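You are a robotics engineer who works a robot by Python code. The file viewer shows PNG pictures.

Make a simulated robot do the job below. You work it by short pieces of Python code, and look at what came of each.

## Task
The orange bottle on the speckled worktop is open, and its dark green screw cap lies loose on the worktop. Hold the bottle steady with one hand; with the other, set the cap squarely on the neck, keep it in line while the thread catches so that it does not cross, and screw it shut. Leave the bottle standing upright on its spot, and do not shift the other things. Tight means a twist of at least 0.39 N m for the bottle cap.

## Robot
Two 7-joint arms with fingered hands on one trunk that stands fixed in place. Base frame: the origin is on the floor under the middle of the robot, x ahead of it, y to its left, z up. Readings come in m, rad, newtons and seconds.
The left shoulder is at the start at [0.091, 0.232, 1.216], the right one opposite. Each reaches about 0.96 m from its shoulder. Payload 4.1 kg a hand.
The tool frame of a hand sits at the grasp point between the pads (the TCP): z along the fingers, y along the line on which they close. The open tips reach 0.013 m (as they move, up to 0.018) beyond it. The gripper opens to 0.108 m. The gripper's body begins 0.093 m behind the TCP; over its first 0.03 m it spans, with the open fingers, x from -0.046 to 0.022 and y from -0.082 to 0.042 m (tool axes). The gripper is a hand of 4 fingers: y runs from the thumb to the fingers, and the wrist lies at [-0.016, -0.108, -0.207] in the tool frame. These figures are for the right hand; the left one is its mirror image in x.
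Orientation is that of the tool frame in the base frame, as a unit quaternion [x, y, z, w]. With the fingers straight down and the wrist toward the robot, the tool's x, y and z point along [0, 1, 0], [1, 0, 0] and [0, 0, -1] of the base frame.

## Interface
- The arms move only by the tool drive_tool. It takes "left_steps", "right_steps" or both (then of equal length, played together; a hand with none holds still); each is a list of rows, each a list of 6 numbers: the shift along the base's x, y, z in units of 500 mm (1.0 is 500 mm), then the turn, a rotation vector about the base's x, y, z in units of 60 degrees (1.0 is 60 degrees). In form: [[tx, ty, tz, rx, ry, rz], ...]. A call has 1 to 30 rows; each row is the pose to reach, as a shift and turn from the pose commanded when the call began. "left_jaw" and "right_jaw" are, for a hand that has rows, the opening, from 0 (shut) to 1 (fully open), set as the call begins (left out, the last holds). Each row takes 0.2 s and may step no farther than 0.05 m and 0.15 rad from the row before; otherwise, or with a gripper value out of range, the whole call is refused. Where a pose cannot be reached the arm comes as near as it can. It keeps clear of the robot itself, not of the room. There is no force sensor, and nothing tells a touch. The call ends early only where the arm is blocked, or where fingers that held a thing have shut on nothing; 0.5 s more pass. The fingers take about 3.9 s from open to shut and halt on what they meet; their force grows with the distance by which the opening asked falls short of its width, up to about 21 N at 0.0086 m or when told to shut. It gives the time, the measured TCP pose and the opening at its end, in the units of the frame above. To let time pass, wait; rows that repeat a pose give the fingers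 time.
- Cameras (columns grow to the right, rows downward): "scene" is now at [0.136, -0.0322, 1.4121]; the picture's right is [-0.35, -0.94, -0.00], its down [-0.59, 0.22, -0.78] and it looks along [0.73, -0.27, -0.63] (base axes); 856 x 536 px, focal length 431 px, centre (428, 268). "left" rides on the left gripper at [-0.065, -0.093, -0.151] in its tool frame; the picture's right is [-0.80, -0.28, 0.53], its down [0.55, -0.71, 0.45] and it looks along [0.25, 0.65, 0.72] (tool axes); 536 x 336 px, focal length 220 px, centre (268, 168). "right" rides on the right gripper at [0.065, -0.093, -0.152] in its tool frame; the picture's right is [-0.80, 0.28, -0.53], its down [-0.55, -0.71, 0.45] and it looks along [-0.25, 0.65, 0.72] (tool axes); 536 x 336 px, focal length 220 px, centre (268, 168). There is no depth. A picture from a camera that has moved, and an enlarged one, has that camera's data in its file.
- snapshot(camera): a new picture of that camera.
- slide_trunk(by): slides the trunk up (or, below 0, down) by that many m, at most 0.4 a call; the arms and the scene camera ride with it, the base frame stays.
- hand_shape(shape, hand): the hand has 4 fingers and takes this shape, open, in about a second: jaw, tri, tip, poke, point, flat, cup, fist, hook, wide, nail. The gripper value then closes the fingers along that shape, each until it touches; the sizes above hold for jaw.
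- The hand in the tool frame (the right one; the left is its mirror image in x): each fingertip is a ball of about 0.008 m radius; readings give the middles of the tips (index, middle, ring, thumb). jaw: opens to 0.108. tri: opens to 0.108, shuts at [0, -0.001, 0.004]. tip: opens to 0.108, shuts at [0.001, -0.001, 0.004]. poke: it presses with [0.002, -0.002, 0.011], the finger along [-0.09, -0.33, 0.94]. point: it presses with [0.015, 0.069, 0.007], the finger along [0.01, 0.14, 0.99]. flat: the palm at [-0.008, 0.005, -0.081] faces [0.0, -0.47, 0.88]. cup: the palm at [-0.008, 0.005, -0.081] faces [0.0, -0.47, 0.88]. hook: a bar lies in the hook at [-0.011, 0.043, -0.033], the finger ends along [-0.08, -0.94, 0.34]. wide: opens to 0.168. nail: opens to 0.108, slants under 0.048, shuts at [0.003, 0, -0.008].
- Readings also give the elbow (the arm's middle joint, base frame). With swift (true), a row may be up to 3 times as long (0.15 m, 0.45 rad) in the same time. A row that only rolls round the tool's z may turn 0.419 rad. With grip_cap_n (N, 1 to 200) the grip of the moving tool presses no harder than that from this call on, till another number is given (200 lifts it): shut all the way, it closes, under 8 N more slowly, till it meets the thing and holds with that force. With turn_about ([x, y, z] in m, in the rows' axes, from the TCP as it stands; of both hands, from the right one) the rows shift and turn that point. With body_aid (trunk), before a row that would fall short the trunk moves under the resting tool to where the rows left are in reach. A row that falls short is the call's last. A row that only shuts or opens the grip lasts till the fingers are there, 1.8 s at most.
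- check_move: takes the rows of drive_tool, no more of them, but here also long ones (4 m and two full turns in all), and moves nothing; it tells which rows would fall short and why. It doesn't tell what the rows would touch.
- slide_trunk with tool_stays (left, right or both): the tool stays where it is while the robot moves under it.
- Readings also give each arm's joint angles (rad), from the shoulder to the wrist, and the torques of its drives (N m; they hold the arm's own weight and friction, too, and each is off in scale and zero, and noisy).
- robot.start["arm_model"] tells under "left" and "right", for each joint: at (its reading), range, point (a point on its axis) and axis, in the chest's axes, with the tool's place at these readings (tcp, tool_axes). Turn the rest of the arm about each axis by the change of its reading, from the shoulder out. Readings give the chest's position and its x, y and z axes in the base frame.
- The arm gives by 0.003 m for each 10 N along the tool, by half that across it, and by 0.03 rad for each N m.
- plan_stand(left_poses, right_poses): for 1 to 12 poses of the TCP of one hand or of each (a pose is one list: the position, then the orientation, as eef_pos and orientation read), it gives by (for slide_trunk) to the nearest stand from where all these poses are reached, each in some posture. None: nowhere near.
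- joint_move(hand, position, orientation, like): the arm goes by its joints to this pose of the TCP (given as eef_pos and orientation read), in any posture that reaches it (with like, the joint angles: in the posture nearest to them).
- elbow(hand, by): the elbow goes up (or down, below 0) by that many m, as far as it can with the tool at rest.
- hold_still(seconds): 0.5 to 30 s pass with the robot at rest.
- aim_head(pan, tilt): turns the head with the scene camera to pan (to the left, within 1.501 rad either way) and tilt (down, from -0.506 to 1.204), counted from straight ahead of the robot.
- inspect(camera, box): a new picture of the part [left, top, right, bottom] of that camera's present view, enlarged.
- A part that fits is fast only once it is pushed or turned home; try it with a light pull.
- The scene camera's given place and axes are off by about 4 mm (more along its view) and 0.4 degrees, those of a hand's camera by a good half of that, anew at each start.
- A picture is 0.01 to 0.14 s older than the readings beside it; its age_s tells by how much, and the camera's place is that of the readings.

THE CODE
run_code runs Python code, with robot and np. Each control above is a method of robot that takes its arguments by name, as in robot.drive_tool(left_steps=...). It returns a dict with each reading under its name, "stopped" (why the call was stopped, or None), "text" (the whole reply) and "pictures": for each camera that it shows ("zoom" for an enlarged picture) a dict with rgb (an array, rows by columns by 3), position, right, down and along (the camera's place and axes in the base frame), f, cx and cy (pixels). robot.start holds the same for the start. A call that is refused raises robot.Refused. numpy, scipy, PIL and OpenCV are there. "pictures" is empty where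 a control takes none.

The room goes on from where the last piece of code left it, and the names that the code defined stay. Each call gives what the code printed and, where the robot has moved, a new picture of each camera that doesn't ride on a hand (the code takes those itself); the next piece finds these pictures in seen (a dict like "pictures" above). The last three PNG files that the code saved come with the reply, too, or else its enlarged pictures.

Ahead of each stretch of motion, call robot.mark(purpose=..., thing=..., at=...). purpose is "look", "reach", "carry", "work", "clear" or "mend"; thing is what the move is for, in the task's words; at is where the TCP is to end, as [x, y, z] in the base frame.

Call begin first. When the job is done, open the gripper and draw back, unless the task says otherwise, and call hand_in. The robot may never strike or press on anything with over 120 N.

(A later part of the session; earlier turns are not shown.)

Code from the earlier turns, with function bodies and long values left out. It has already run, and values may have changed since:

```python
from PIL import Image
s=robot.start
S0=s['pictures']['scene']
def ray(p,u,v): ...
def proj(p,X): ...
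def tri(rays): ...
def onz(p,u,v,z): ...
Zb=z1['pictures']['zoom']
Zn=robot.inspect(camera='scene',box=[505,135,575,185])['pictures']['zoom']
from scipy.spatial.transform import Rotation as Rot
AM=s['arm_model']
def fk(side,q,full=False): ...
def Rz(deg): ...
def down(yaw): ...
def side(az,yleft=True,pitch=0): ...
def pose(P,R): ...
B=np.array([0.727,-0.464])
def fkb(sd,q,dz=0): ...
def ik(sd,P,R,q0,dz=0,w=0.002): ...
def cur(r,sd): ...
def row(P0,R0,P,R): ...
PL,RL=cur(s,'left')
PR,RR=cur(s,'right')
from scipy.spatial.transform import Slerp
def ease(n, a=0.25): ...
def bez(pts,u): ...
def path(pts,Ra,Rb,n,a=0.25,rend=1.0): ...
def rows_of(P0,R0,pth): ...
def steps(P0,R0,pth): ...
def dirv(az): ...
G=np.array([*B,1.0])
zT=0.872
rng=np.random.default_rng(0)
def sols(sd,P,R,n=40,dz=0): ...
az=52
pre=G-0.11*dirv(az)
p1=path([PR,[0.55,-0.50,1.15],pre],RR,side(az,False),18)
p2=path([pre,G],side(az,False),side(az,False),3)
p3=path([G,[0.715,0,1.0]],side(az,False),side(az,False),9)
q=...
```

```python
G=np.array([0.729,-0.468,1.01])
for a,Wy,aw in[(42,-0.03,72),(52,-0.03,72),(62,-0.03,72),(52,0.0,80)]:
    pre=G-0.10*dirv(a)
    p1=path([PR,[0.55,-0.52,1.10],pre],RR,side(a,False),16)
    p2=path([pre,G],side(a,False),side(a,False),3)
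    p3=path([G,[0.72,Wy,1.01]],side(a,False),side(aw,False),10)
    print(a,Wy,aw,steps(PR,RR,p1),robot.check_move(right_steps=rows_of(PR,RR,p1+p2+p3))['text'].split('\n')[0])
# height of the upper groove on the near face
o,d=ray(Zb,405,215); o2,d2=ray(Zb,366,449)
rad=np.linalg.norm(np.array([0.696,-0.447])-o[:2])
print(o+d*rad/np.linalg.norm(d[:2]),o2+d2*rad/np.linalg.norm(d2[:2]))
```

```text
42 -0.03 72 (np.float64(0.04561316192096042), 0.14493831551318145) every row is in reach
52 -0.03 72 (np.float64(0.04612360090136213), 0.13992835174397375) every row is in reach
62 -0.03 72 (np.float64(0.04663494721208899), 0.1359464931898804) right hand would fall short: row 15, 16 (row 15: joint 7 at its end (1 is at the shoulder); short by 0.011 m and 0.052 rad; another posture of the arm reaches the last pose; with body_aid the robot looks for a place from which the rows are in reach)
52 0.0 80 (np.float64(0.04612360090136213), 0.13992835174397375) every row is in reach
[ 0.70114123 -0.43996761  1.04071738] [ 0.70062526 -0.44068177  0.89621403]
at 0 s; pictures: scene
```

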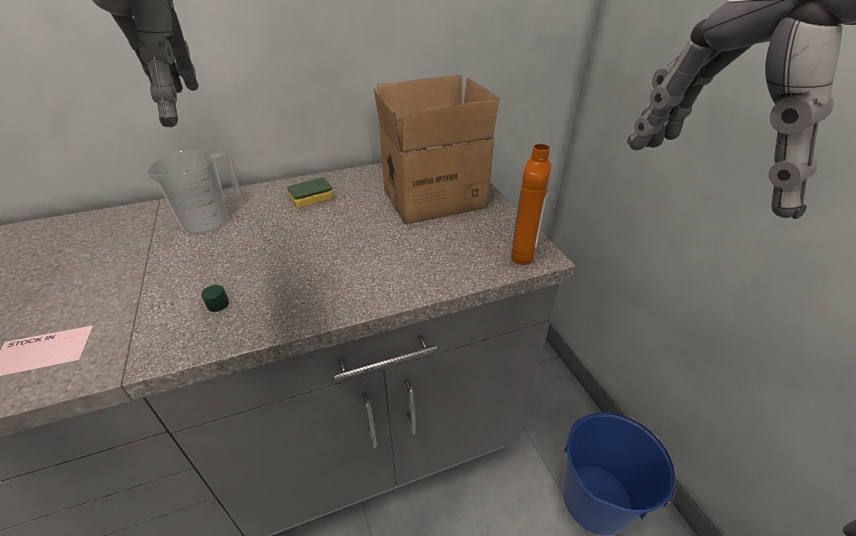

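```python
CMD={'left':(PL.copy(),RL.copy()),'right':(PR.copy(),RR.copy())}
LOG=[]
def show(r,sd):
    P,R=cur(r,sd);Pc,Rc=CMD[sd]
    print(sd,'t',r['t'],'P',P,'dP mm',((P-Pc)*1e3).round(1),'dR deg',np.degrees(Rot.from_matrix(R@Rc.T).as_rotvec()).round(2),'w',r[sd+'_grip_width'],'\n  q',r[sd+'_joint angles'],'tau',r[sd+'_joint torques'])
def go(left=None,right=None,**kw):
    a={}
    for sd,p in(('left',left),('right',right)):
        if p: a[sd+'_steps']=rows_of(*CMD[sd],p)
    r=robot.drive_tool(**a,**kw)
    for sd,p in(('left',left),('right',right)):
        if p: CMD[sd]=(np.array(p[-1][0],float),p[-1][1].copy()); show(r,sd)
    if r['stopped']: print('STOPPED',r['stopped'])
    LOG.append({k:v for k,v in r.items() if k!='pictures'})
    return r
def snap(c,name=None):
    p=robot.snapshot(camera=c)['pictures'][c]
    if name:
        im=Image.fromarray(p['rgb']); (im.resize((1072,672),Image.LANCZOS) if c!='scene' else im).save(name+'.png')
    return p
def zoom(c,p,X,hw):
    u,v=proj(p,X);H,Wd=p['rgb'].shape[:2];hh=hw*H/Wd
    u=np.clip(u,hw,Wd-hw);v=np.clip(v,hh,H-hh)
    return robot.inspect(camera=c,box=[int(round(x)) for x in(u-hw,v-hh,u+hw,v+hh)])['pictures']['zoom']
az=50;pre=G-0.10*dirv(az)
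p1=path([PR,[0.55,-0.52,1.10],pre],RR,side(az,False),17)
robot.mark(purpose='reach',thing='orange bottle',at=G.tolist())
r=go(right=p1,right_jaw=1.0)
print(r['text'])
R1=snap('right','R1')
```

```text
right t 4.5 P [ 0.662  -0.5423  1.0095] dP mm [-2.7  2.3 -0.5] dR deg [-0.14  0.11 -0.21] w 0.1078 
  q [0.286, 0.476, 0.742, 1.288, -1.588, 0.97, -2.845] tau [15.68, 15.27, 1.54, 9.63, 1.16, -0.55, -0.09]
t: 4.5
left_eef_pos: [0.6965, 0.0504, 1.2517]
left_orientation: [0.707, 0.707, 0.0, -0.001]
left_grip_width: 0.1077
left_shape: jaw
left_fingertips: [[-0.0085, 0.0617, 0.0046], [0.0096, 0.0609, 0.0035], [0.0275, 0.0614, 0.0001], [0.0061, -0.0606, 0.0021]]
left_joint angles: [1.733, 0.759, -1.054, 1.682, 1.255, -1.66, 1.244]
left_joint torques: [24.22, 6.2, 9.18, -2.63, -1.43, 0.57, -0.34]
left_elbow: [0.4393, 0.3502, 1.3308]
right_eef_pos: [0.662, -0.5423, 1.0095]
right_orientation: [0.642, 0.298, 0.64, -0.297]
right_grip_width: 0.1078
right_shape: jaw
right_fingertips: [[0.0098, 0.0615, 0.004], [-0.0103, 0.0621, 0.0038], [-0.0276, 0.0623, 0.0003], [-0.0064, -0.0609, 0.0015]]
right_joint angles: [0.286, 0.476, 0.742, 1.288, -1.588, 0.97, -2.845]
right_joint torques: [15.68, 15.27, 1.54, 9.63, 1.16, -0.55, -0.09]
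right_elbow: [0.2037, -0.4252, 0.8808]
right joints allow a turn about the tool's z of: [2.269, 0.0]
trunk travel left (down, up): [-0.698, 0.242]
chest position: [0.005, -0.0005, 1.1916]
chest axes: [[1.0, 0.0, -0.004], [0.0, 1.0, 0.0014], [0.004, -0.0014, 1.0]]
head pan, tilt: [-0.356, 0.681]
at 4 s; pictures: scene, R1.png
```

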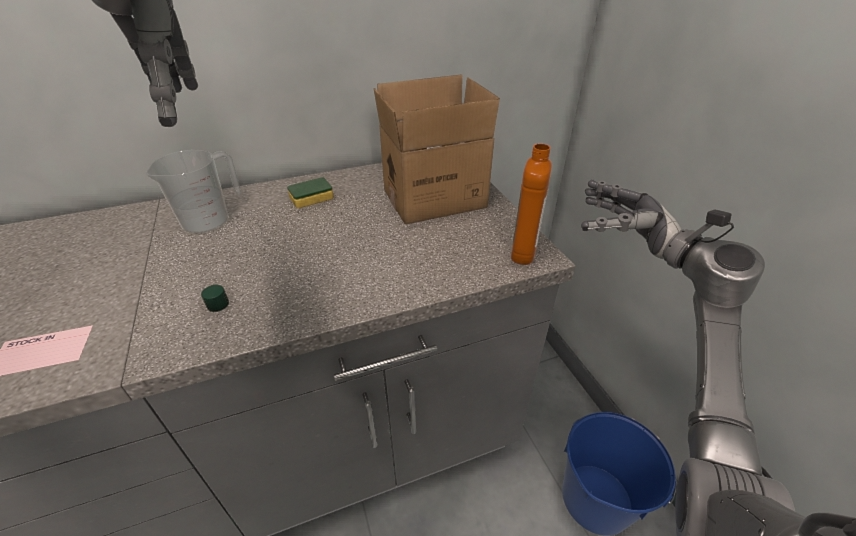

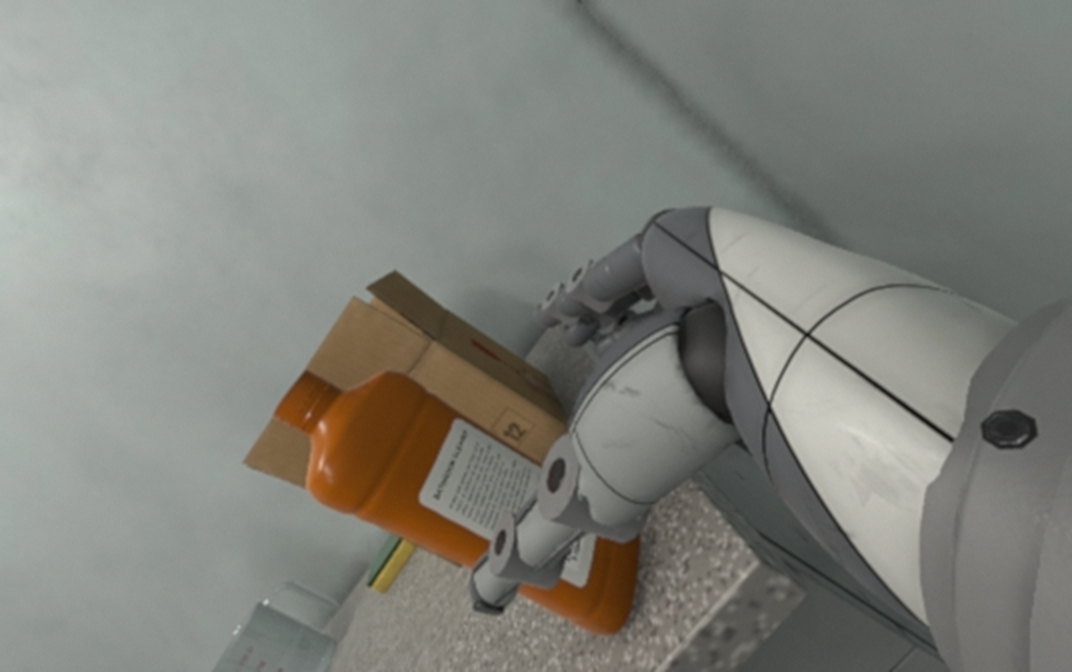

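```python
import cv2
from PIL import ImageDraw
def level(p,C,hw,z0,z1,res,grid=0.01):
    # picture mapped on the vertical plane through C that faces the camera
    C=np.array([C[0],C[1],0.]);d=C-p['position'];d[2]=0;d/=np.linalg.norm(d);e=np.array([d[1],-d[0],0])
    a=np.arange(-hw,hw,res);z=np.arange(z1,z0,-res)
    X=C+a[None,:,None]*e+z[:,None,None]*np.array([0,0,1.])
    uv=proj(p,X).astype(np.float32)-0.5
    im=cv2.remap(p['rgb'],uv[...,0],uv[...,1],cv2.INTER_CUBIC)
    raw=im.copy()
    im=Image.fromarray(im);dr=ImageDraw.Draw(im)
    for g in np.arange(np.ceil(-hw/grid)*grid,hw,grid):
        x=(g+hw)/res;dr.line([x,0,x,8],fill='cyan');dr.text((x-6,9),'%d'%round(g*1e3),fill='cyan')
        for h in np.arange(np.ceil(z0/grid)*grid,z1,grid):
            y=(z1-h)/res;dr.point([x,y],fill='cyan');dr.point([x+1,y],fill='cyan')
    for h in np.arange(np.ceil(z0/grid)*grid,z1,grid):
        y=(z1-h)/res;dr.line([0,y,8,y],fill='cyan');dr.text((10,y-5),'%d'%round(h*1e3),fill='cyan')
    return im,raw,e,d
def hcat(ims,name):
    W_=sum(i.width for i in ims);o=Image.new('RGB',(W_,max(i.height for i in ims)));x=0
    for i in ims:o.paste(i,(x,0));x+=i.width
    o.save(name+'.png')
ZR1=robot.inspect(camera='right',box=[100,176,356,336])['pictures']['zoom']
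ZR1n=robot.inspect(camera='right',box=[115,175,195,225])['pictures']['zoom']
C=[0.729,-0.462]
a=level(ZR1,C,0.07,0.85,1.13,0.0003);b=level(Zb,C,0.07,0.83,1.13,0.0003)
hcat([a[0],b[0]],'lv')
a2=level(ZR1n,C,0.03,1.06,1.12,0.0001,0.005);b2=level(Zn,C,0.03,1.06,1.12,0.0001,0.005)
hcat([a2[0],b2[0]],'lv2')
print(a[2:],b[2:],R1['position'])
```

```text
(array([ 0.49995462, -0.8660516 ,  0.        ]), array([0.8660516 , 0.49995462, 0.        ])) (array([-0.58685569, -0.80969154,  0.        ]), array([ 0.80969154, -0.58685569,  0.        ])) [ 0.4922 -0.5987  1.0725]
at 4 s; pictures: lv.png, lv2.png
```

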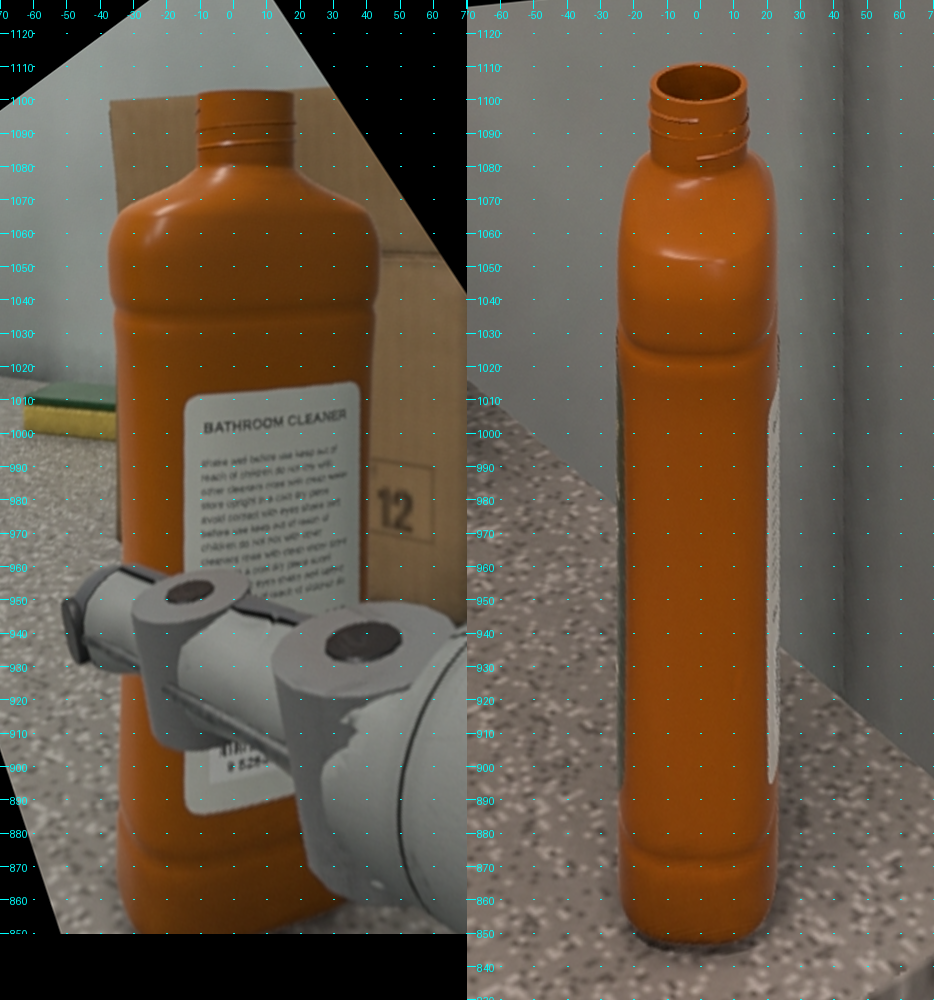

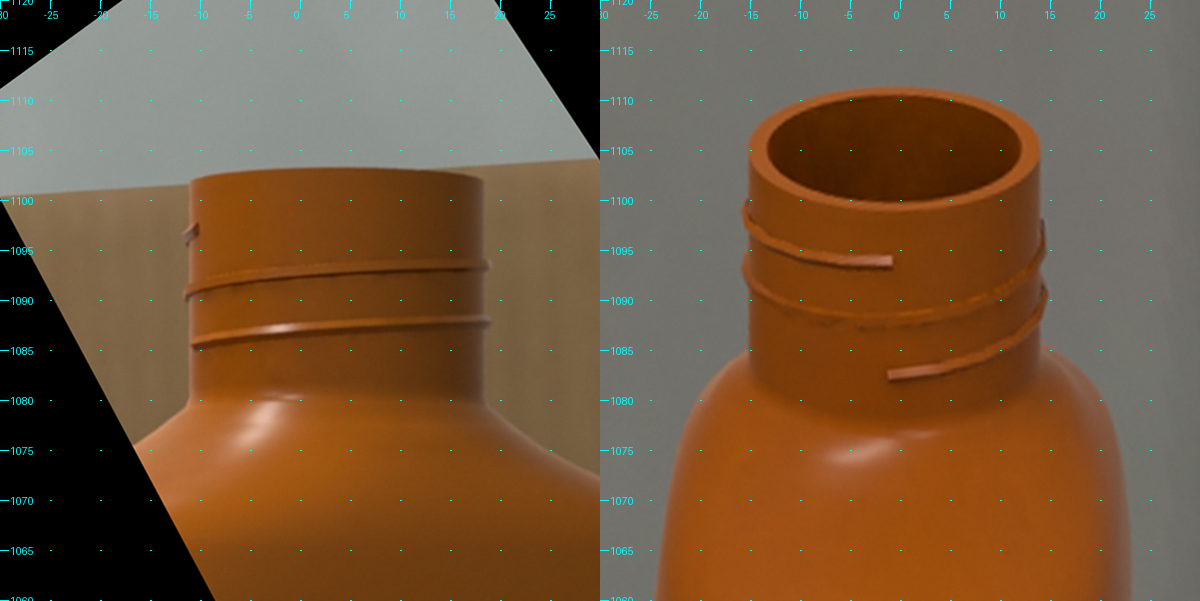

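```python
Bc=np.array([0.7322,-0.4644]);az=52.5
G=np.array([*Bc,1.012])-0.004*dirv(az)
bias=np.array([-0.002,0.0017,-0.0005])
P0,R0_=CMD['right']
p2=path([P0,G-bias-0.05*dirv(az),G-bias],R0_,side(az,False),7,a=0.35)
print(robot.check_move(right_steps=rows_of(P0,R0_,p2))['text'])
r=go(right=p2)
print('target',G)
R2=snap('right','R2')
ZR2=robot.inspect(camera='right',box=[90,70,410,270])['pictures']['zoom']
ZR2n=zoom('right',R2,[*Bc,1.09],48)
S2=snap('scene');ZS2=zoom('scene',S2,[*Bc,1.0],110)
a=level(ZR2,Bc,0.07,0.93,1.13,0.0003);b=level(ZS2,Bc,0.07,0.93,1.13,0.0003)
hcat([a[0],b[0]],'lv')
a2=level(ZR2n,Bc,0.03,1.06,1.12,0.0001,0.005);hcat([a2[0]],'lv2');print(a2[2:])
```

```text
every row is in reach
right fingertips at the last pose, as now bent (base frame): [[0.779, -0.503, 1.022], [0.78, -0.503, 1.003], [0.778, -0.506, 0.985], [0.682, -0.429, 1.006]]
right t 6.4 P [ 0.7293 -0.4684  1.0122] dP mm [-2.5  0.9 -0.3] dR deg [ 0.07  0.04 -0.38] w 0.1078 
  q [0.401, 0.408, 0.635, 1.258, -1.679, 0.885, -2.822] tau [18.33, 13.5, 1.27, 9.6, 1.08, -0.53, -0.1]
target [ 0.72976495 -0.46757341  1.012     ]
(array([ 0.36595975, -0.93063068,  0.        ]), array([0.93063068, 0.36595975, 0.        ]))
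at 6 s; pictures: scene, R2.png, lv.png, lv2.png
```

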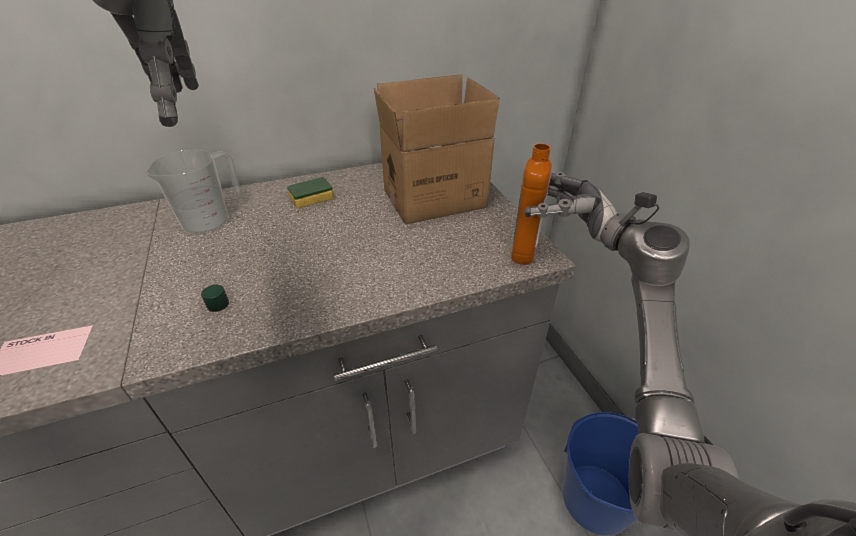

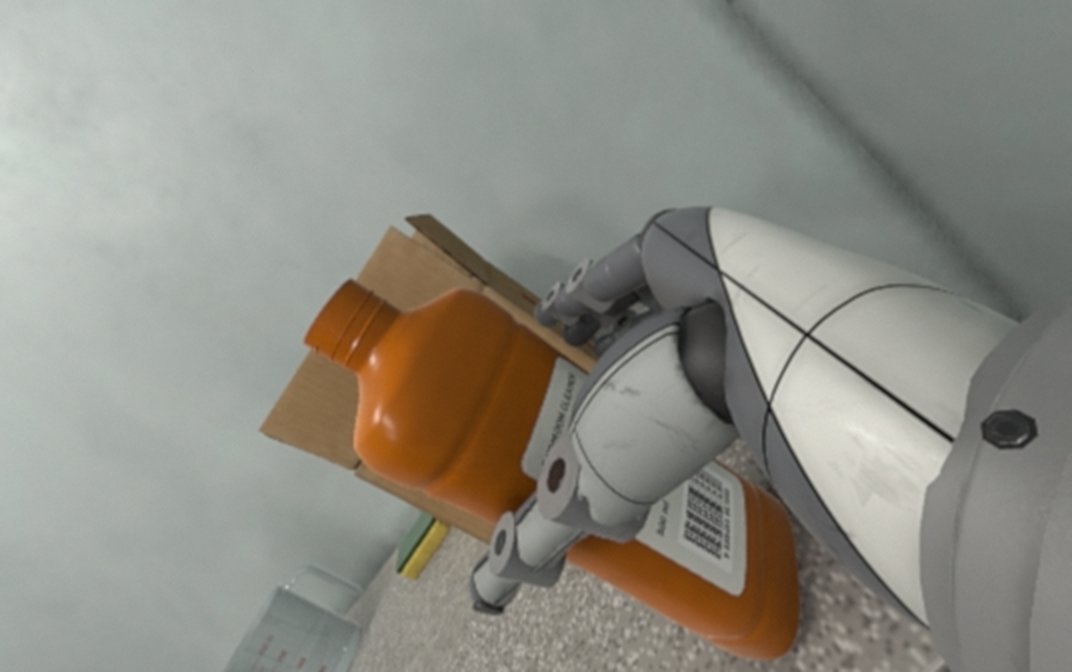

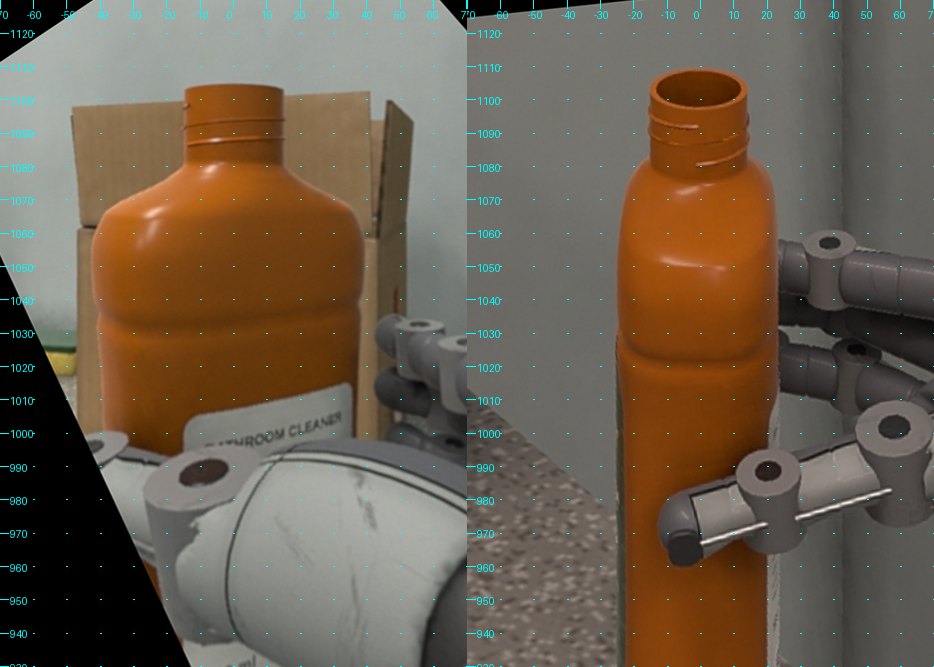

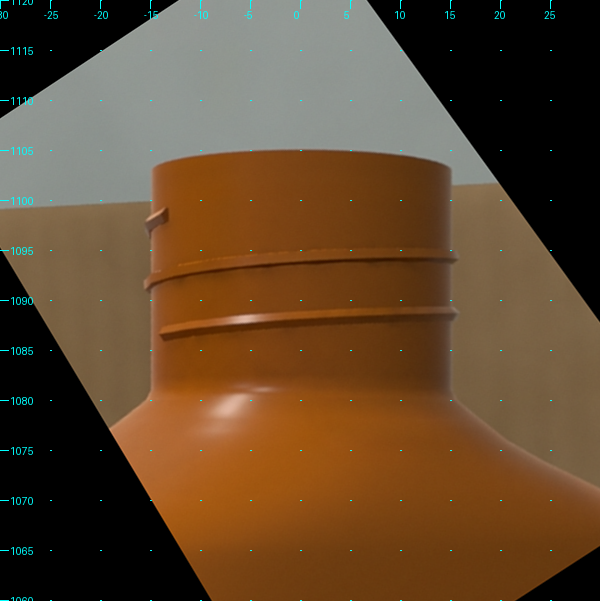

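```python
r=go(right=[CMD['right']],right_jaw=0.0)
print(r['right_fingertips'])
R3=snap('right','R3')
ZR3=robot.inspect(camera='right',box=[100,136,420,336])['pictures']['zoom']
S3=snap('scene');ZS3=zoom('scene',S3,[*Bc,0.99],115)
a=level(ZR3,Bc,0.07,0.83,1.13,0.0003);b=level(ZS3,Bc,0.07,0.83,1.13,0.0003)
hcat([a[0],b[0]],'lv')
```

```text
right t 9.1 P [ 0.7293 -0.4681  1.012 ] dP mm [-2.5  1.2 -0.5] dR deg [ 0.07  0.04 -0.38] w 0.0709 
  q [0.4, 0.408, 0.635, 1.258, -1.681, 0.885, -2.822] tau [19.2, 13.81, 1.63, 9.14, 1.15, -0.56, -0.13]
[[0.0083, 0.0356, 0.0044], [-0.0093, 0.0346, 0.0043], [-0.0264, 0.0348, -0.0005], [-0.0062, -0.049, 0.0038]]
at 9 s; pictures: scene, R3.png, lv.png
```

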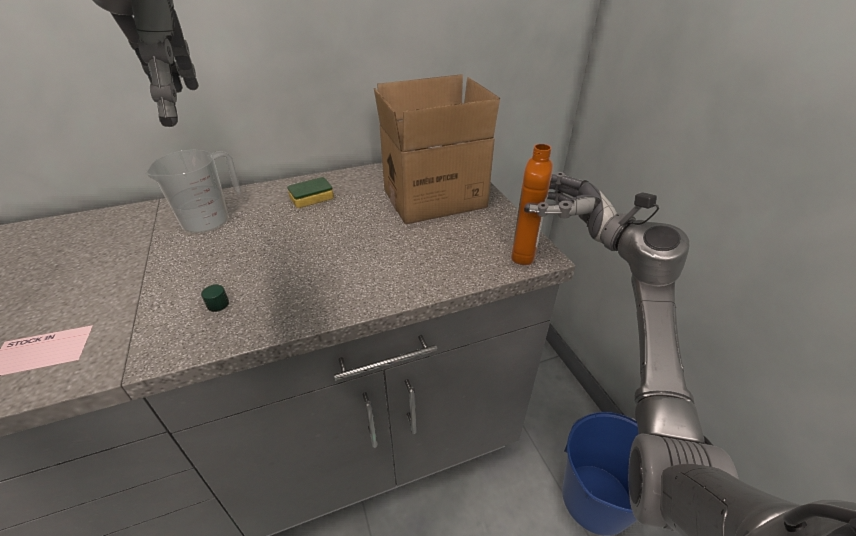

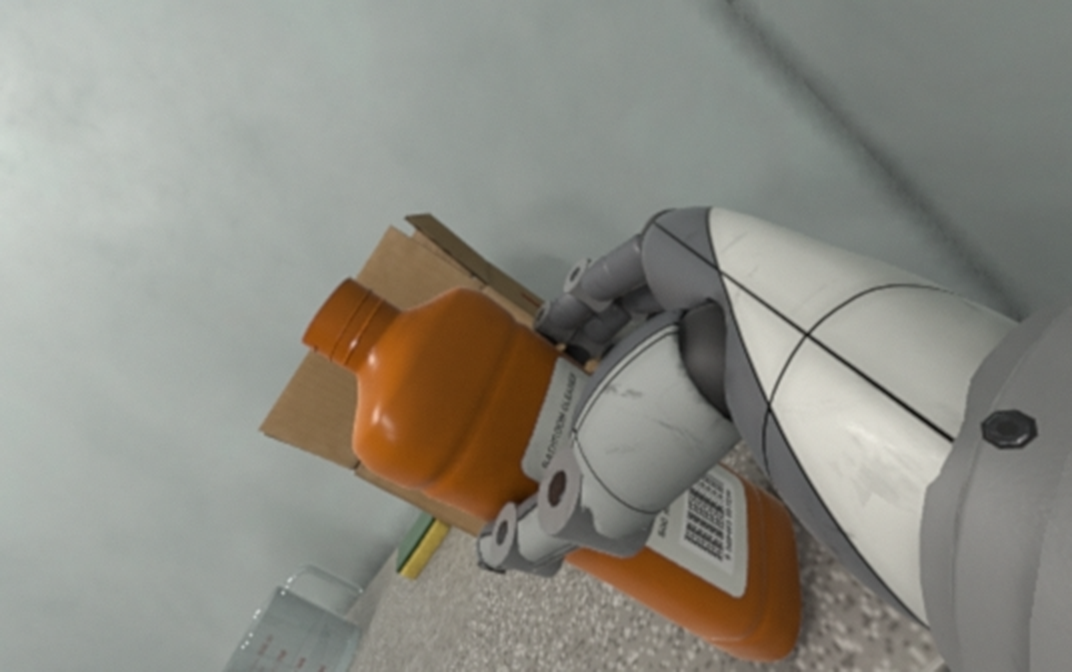

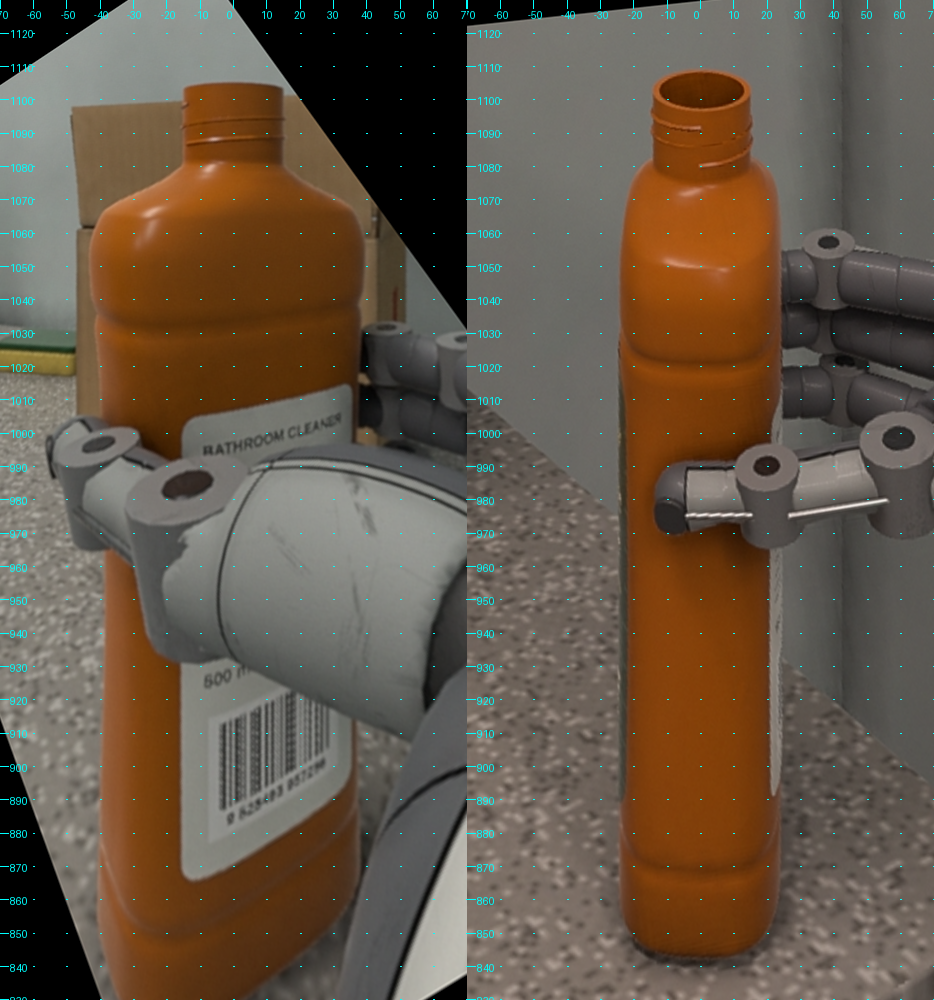

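```python
HOME=(CMD['right'][0].copy(),CMD['right'][1].copy()); HOMEm=cur(r,'right')
azW=75;W=np.array([0.72,-0.04])
GW=np.array([*W,HOME[0][2]-0.0005])-0.004*dirv(azW)
def arc(Pa,Ra,Pb,Rb,n,h):
    sl=Slerp([0,1],Rot.from_matrix([Ra,Rb]));out=[]
    for i in range(1,n+1):
        t=i/n; k=np.clip((t-0.06)/0.82,0,1); u=k*k*(3-2*k)
        f=lambda x:(lambda c:c*c*(3-2*c))(np.clip(x,0,1))
        zz=h*f(t/0.18)*f((1-t)/0.26)
        out.append((Pa+(Pb-Pa)*u+[0,0,zz],sl(u).as_matrix()))
    return out
p3=arc(*HOME,GW,side(azW,False),22,0.025)
print(steps(*HOME,p3));c=robot.check_move(right_steps=rows_of(*HOME,p3))['text'];print(c)
if c.startswith('every'):
    robot.mark(purpose='carry',thing='orange bottle',at=GW.tolist())
    r=go(right=p3)
    print(r['right_fingertips'],r['right_elbow'],r['chest position']);show(r,'left')
    R4=snap('right','R4');L4=snap('left','L4')
    ZR4=robot.inspect(camera='right',box=[100,136,420,336])['pictures']['zoom']
    S4=snap('scene');ZS4=zoom('scene',S4,[*W,0.99],135)
    a=level(ZR4,W,0.07,0.83,1.13,0.0003);b=level(ZS4,W,0.07,0.83,1.13,0.0003)
    hcat([a[0],b[0]],'lv')
```

```text
(np.float64(0.03534085607663991), 0.0326086444632172)
every row is in reach
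right fingertips at the last pose, as now bent (base frame): [[0.751, -0.048, 1.021], [0.751, -0.048, 1.003], [0.75, -0.052, 0.985], [0.67, -0.027, 1.006]]
right t 14.7 P [ 0.7152 -0.0405  1.0136] dP mm [-3.8  3.4  1.6] dR deg [ 0.05 -0.06 -0.34] w 0.0695 
  q [0.424, 0.239, -0.105, 1.552, -1.918, 0.541, -2.414] tau [22.77, 3.21, 4.6, 10.65, 1.88, -1.65, -0.07]
[[0.0083, 0.0356, 0.0044], [-0.0093, 0.0346, 0.0043], [-0.0264, 0.0348, -0.0005], [-0.0062, -0.049, 0.0038]] [0.2652, -0.3099, 0.8674] [0.006, -0.001, 1.1896]
left t 14.7 P [0.6971 0.0507 1.2526] dP mm [0.4 0.6 1.1] dR deg [0. 0. 0.] w 0.1077 
  q [1.735, 0.759, -1.054, 1.684, 1.255, -1.663, 1.246] tau [23.87, 6.44, 9.21, -2.6, -1.36, 0.57, -0.34]
at 15 s; pictures: scene, R4.png, L4.png, lv.png
```

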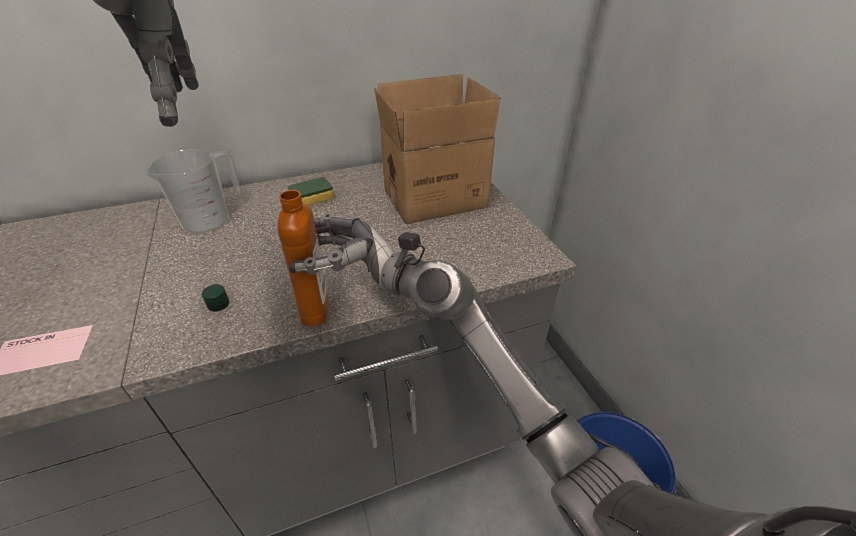

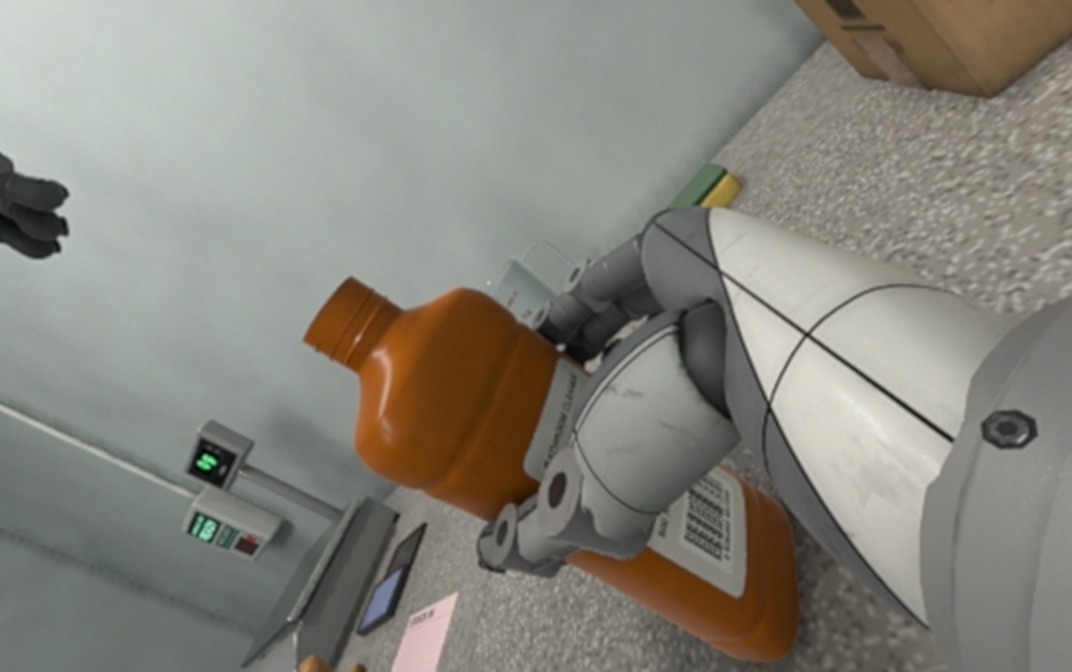

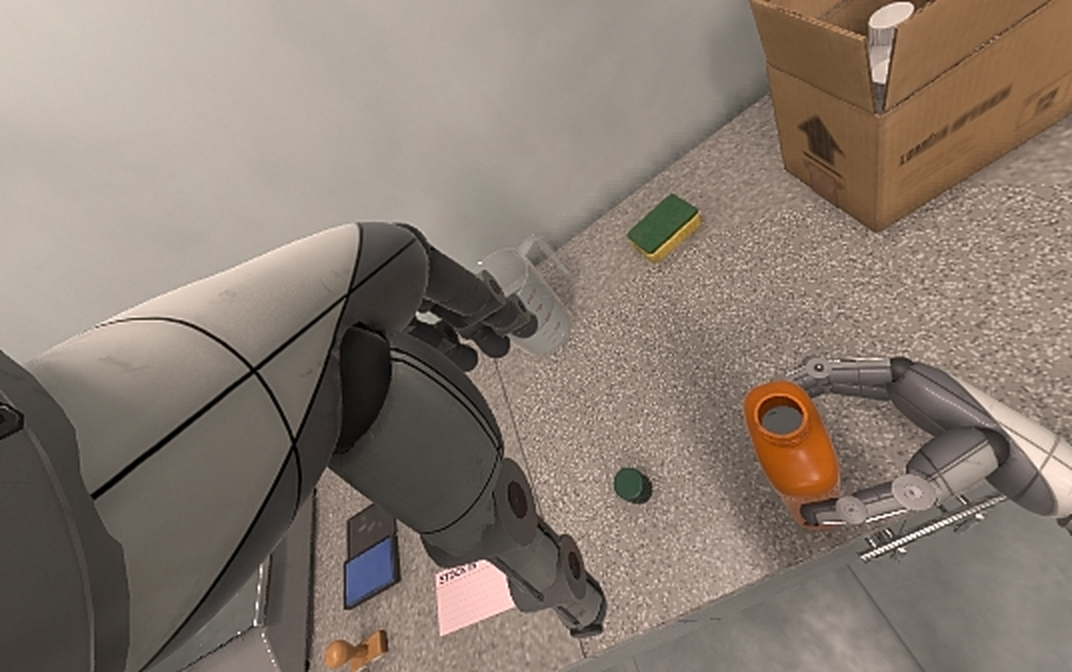

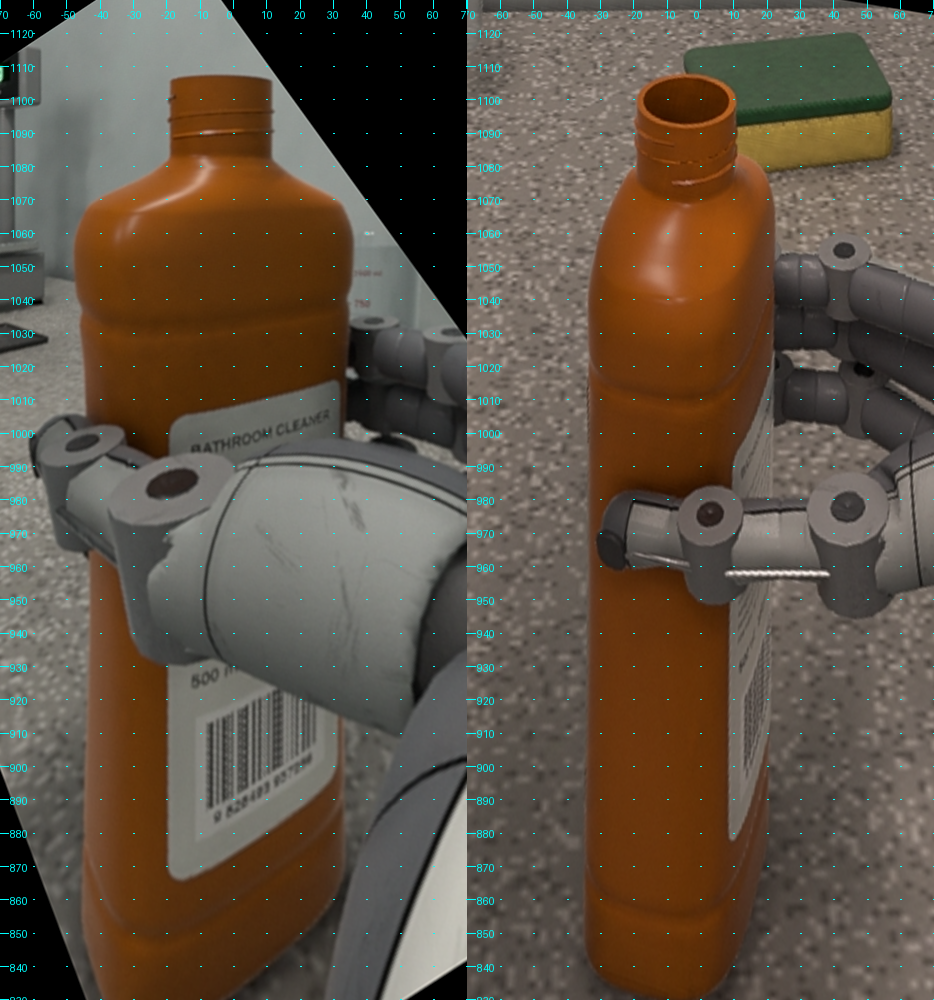

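```python
def jac(sd,q):
    T,A,P,X=fkb(sd,q); return np.array([np.r_[np.cross(X[i],T-P[i]),X[i]] for i in range(7)])
for l in LOG:
    J=jac('right',l['right_joint angles']);t=np.array(l['right_joint torques'])
    print(l['t'],J[:,2].round(3),t,'eq. load N',(J[4:6,2]@t[4:6]/(J[4:6,2]@J[4:6,2])).round(2))
ZSb=zoom('scene',S4,[*W,0.875],45)
ZL4=zoom('left',L4,[*W,1.10],40)
```

```text
4.5 [ 0.561  0.338  0.176  0.402  0.214 -0.069  0.038] [15.68 15.27  1.54  9.63  1.16 -0.55 -0.09] eq. load N 5.66
6.4 [ 0.627  0.285  0.153  0.427  0.206 -0.073  0.038] [18.33 13.5   1.27  9.6   1.08 -0.53 -0.1 ] eq. load N 5.47
9.1 [ 0.626  0.285  0.153  0.427  0.206 -0.073  0.038] [19.2  13.81  1.63  9.14  1.15 -0.56 -0.13] eq. load N 5.81
14.7 [ 0.612 -0.103  0.214  0.457  0.158 -0.154  0.038] [22.77  3.21  4.6  10.65  1.88 -1.65 -0.07] eq. load N 11.32
at 15 s; pictures: 061_zoom.png, 062_zoom.png
```

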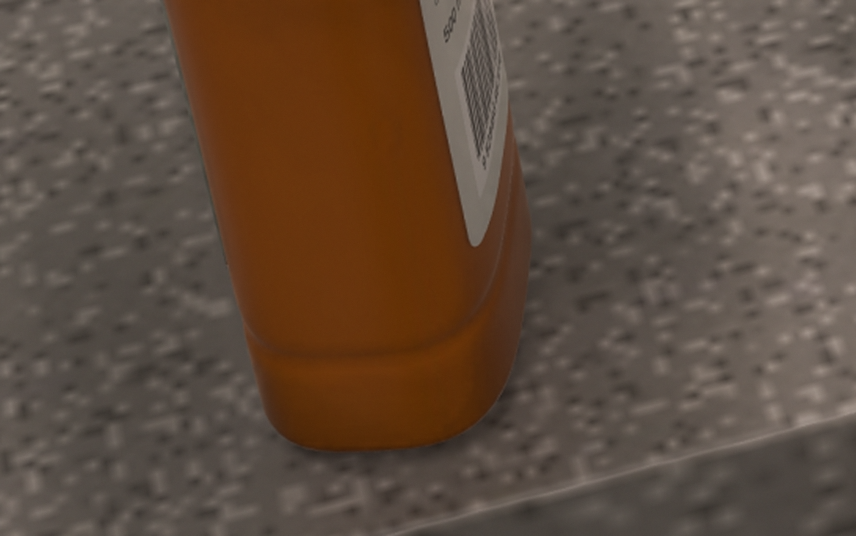

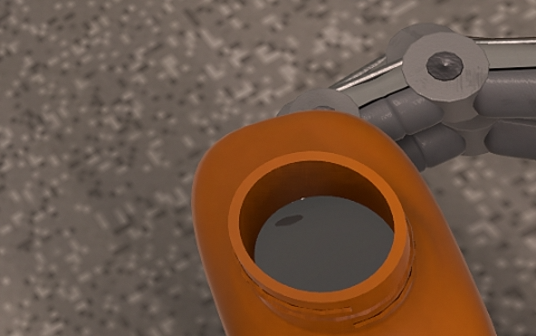

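```python
def rload(l):
    J=jac('right',l['right_joint angles']);t=np.array(l['right_joint torques'])
    return round(float(J[4:6,2]@t[4:6]/(J[4:6,2]@J[4:6,2])-5.65),2)
P0,R0_=CMD['right']
r=go(right=[(P0-[0,0,0.0033],R0_)]);print('load',rload(r))
R5=snap('right');L5=snap('left');S5=snap('scene')
N=np.array([0.7165,-0.0365,1.102])
ZR5=zoom('right',R5,N-[0,0,0.01],48);ZS5=zoom('scene',S5,N,40);ZL5=zoom('left',L5,N,32)
ZLc5=zoom('left',L5,[0.784,0.12,0.9],32)
```

```text
right t 15.4 P [ 0.7141 -0.0429  1.0114] dP mm [-4.9  1.   2.7] dR deg [ 0.21 -0.14 -0.4 ] w 0.0695 
  q [0.421, 0.239, -0.108, 1.546, -1.904, 0.534, -2.428] tau [18.77, 3.0, 3.0, 7.88, 0.67, -0.42, -0.24]
load -2.11
at 15 s; pictures: scene, 068_zoom.png, 069_zoom.png, 070_zoom.png
```

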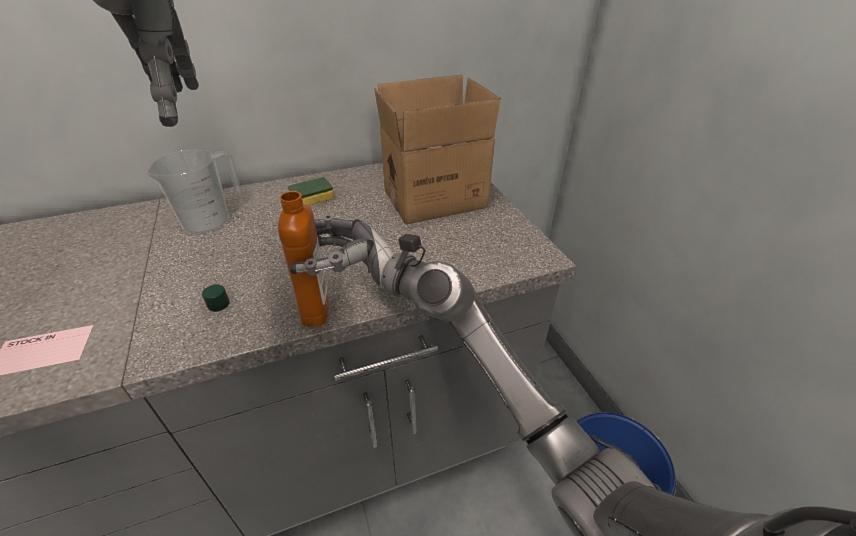

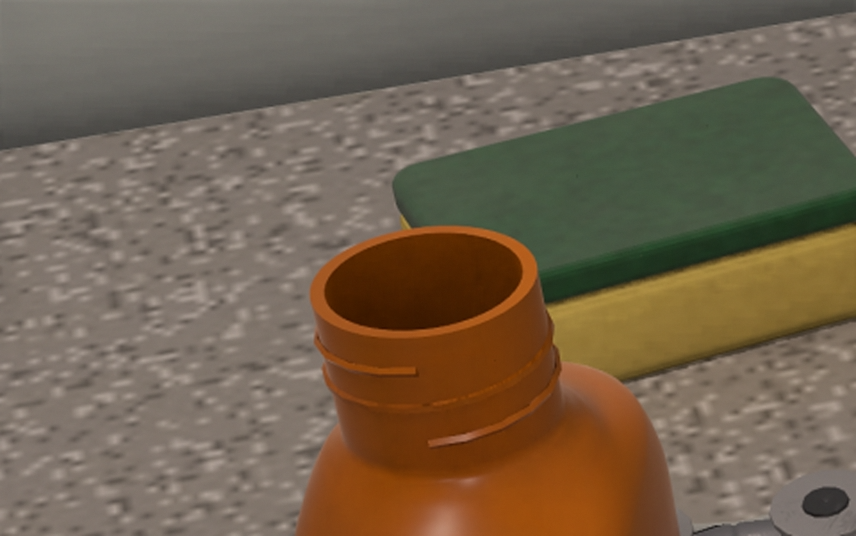

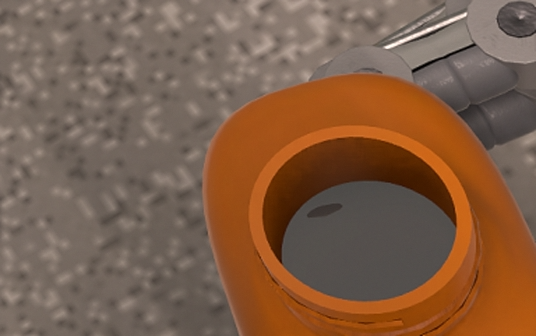

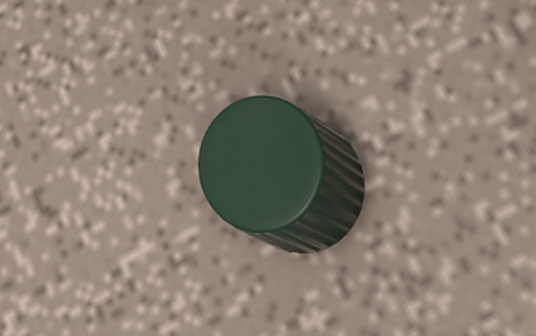

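```python
a2=level(ZR5,N,0.03,1.06,1.12,0.0001,0.005);b2=level(ZS5,N,0.03,1.06,1.12,0.0001,0.005);hcat([a2[0],b2[0]],'lv2');print(a2[2:],b2[2:])
print('neck by left',onz(ZL5,362,219,1.102), 'cap',onz(ZLc5,261.5,164.5,0.904))
CAP=np.array([0.7845,0.121]);yawP=-15
P0,R0_=CMD['left']
preL=np.array([*CAP,0.955])
p4=path([P0,[*CAP,1.10],preL],R0_,down(yawP),11,a=0.3)
print(steps(P0,R0_,p4));c=robot.check_move(left_steps=rows_of(P0,R0_,p4+[([*CAP,0.895],down(yawP))]))['text'];print(c)
if c.startswith('every'):
    robot.mark(purpose='reach',thing='dark green screw cap',at=[*CAP.tolist(),0.895])
    r=robot.hand_shape(shape='tri',hand='left');print(r['left_fingertips'])
    r=go(left=p4,left_jaw=0.58);print(r['left_fingertips'])
    L6=snap('left','L6');ZL6=zoom('left',L6,[*CAP,0.895],48);Image.fromarray(ZL6['rgb']).resize((1072,672),Image.LANCZOS).save('ZL6.png')
```

```text
(array([ 0.70138371, -0.71278391,  0.        ]), array([0.71278391, 0.70138371, 0.        ])) (array([-0.01053118, -0.99994455,  0.        ]), array([ 0.99994455, -0.01053118,  0.        ]))
neck by left [ 0.70317354 -0.04235995  1.102     ] cap [0.7836175  0.11964818 0.904     ]
(np.float64(0.04468966199618992), 0.03388090403597716)
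every row is in reach
left fingertips at the last pose, as now bent (base frame): [[0.84, 0.097, 0.893], [0.845, 0.115, 0.893], [0.851, 0.132, 0.897], [0.727, 0.144, 0.894]]
[[-0.0107, 0.0617, 0.0044], [0.0096, 0.0609, 0.0035], [0.0268, -0.0076, -0.0546], [0.0061, -0.0606, 0.0021]]
left t 19.8 P [0.7854 0.1208 0.9568] dP mm [ 0.9 -0.2  1.8] dR deg [ 0.14 -0.18 -0.27] w 0.0629 
  q [1.257, 0.761, -1.203, 1.559, 0.939, -1.08, 0.899] tau [25.63, 7.25, 9.74, -0.09, -1.18, 0.78, -0.41]
[[-0.01, 0.0395, 0.005], [0.01, 0.0386, 0.0033], [0.0271, -0.008, -0.0601], [0.0048, -0.0397, 0.0028]]
at 20 s; pictures: scene, lv2.png, L6.png, ZL6.png
```

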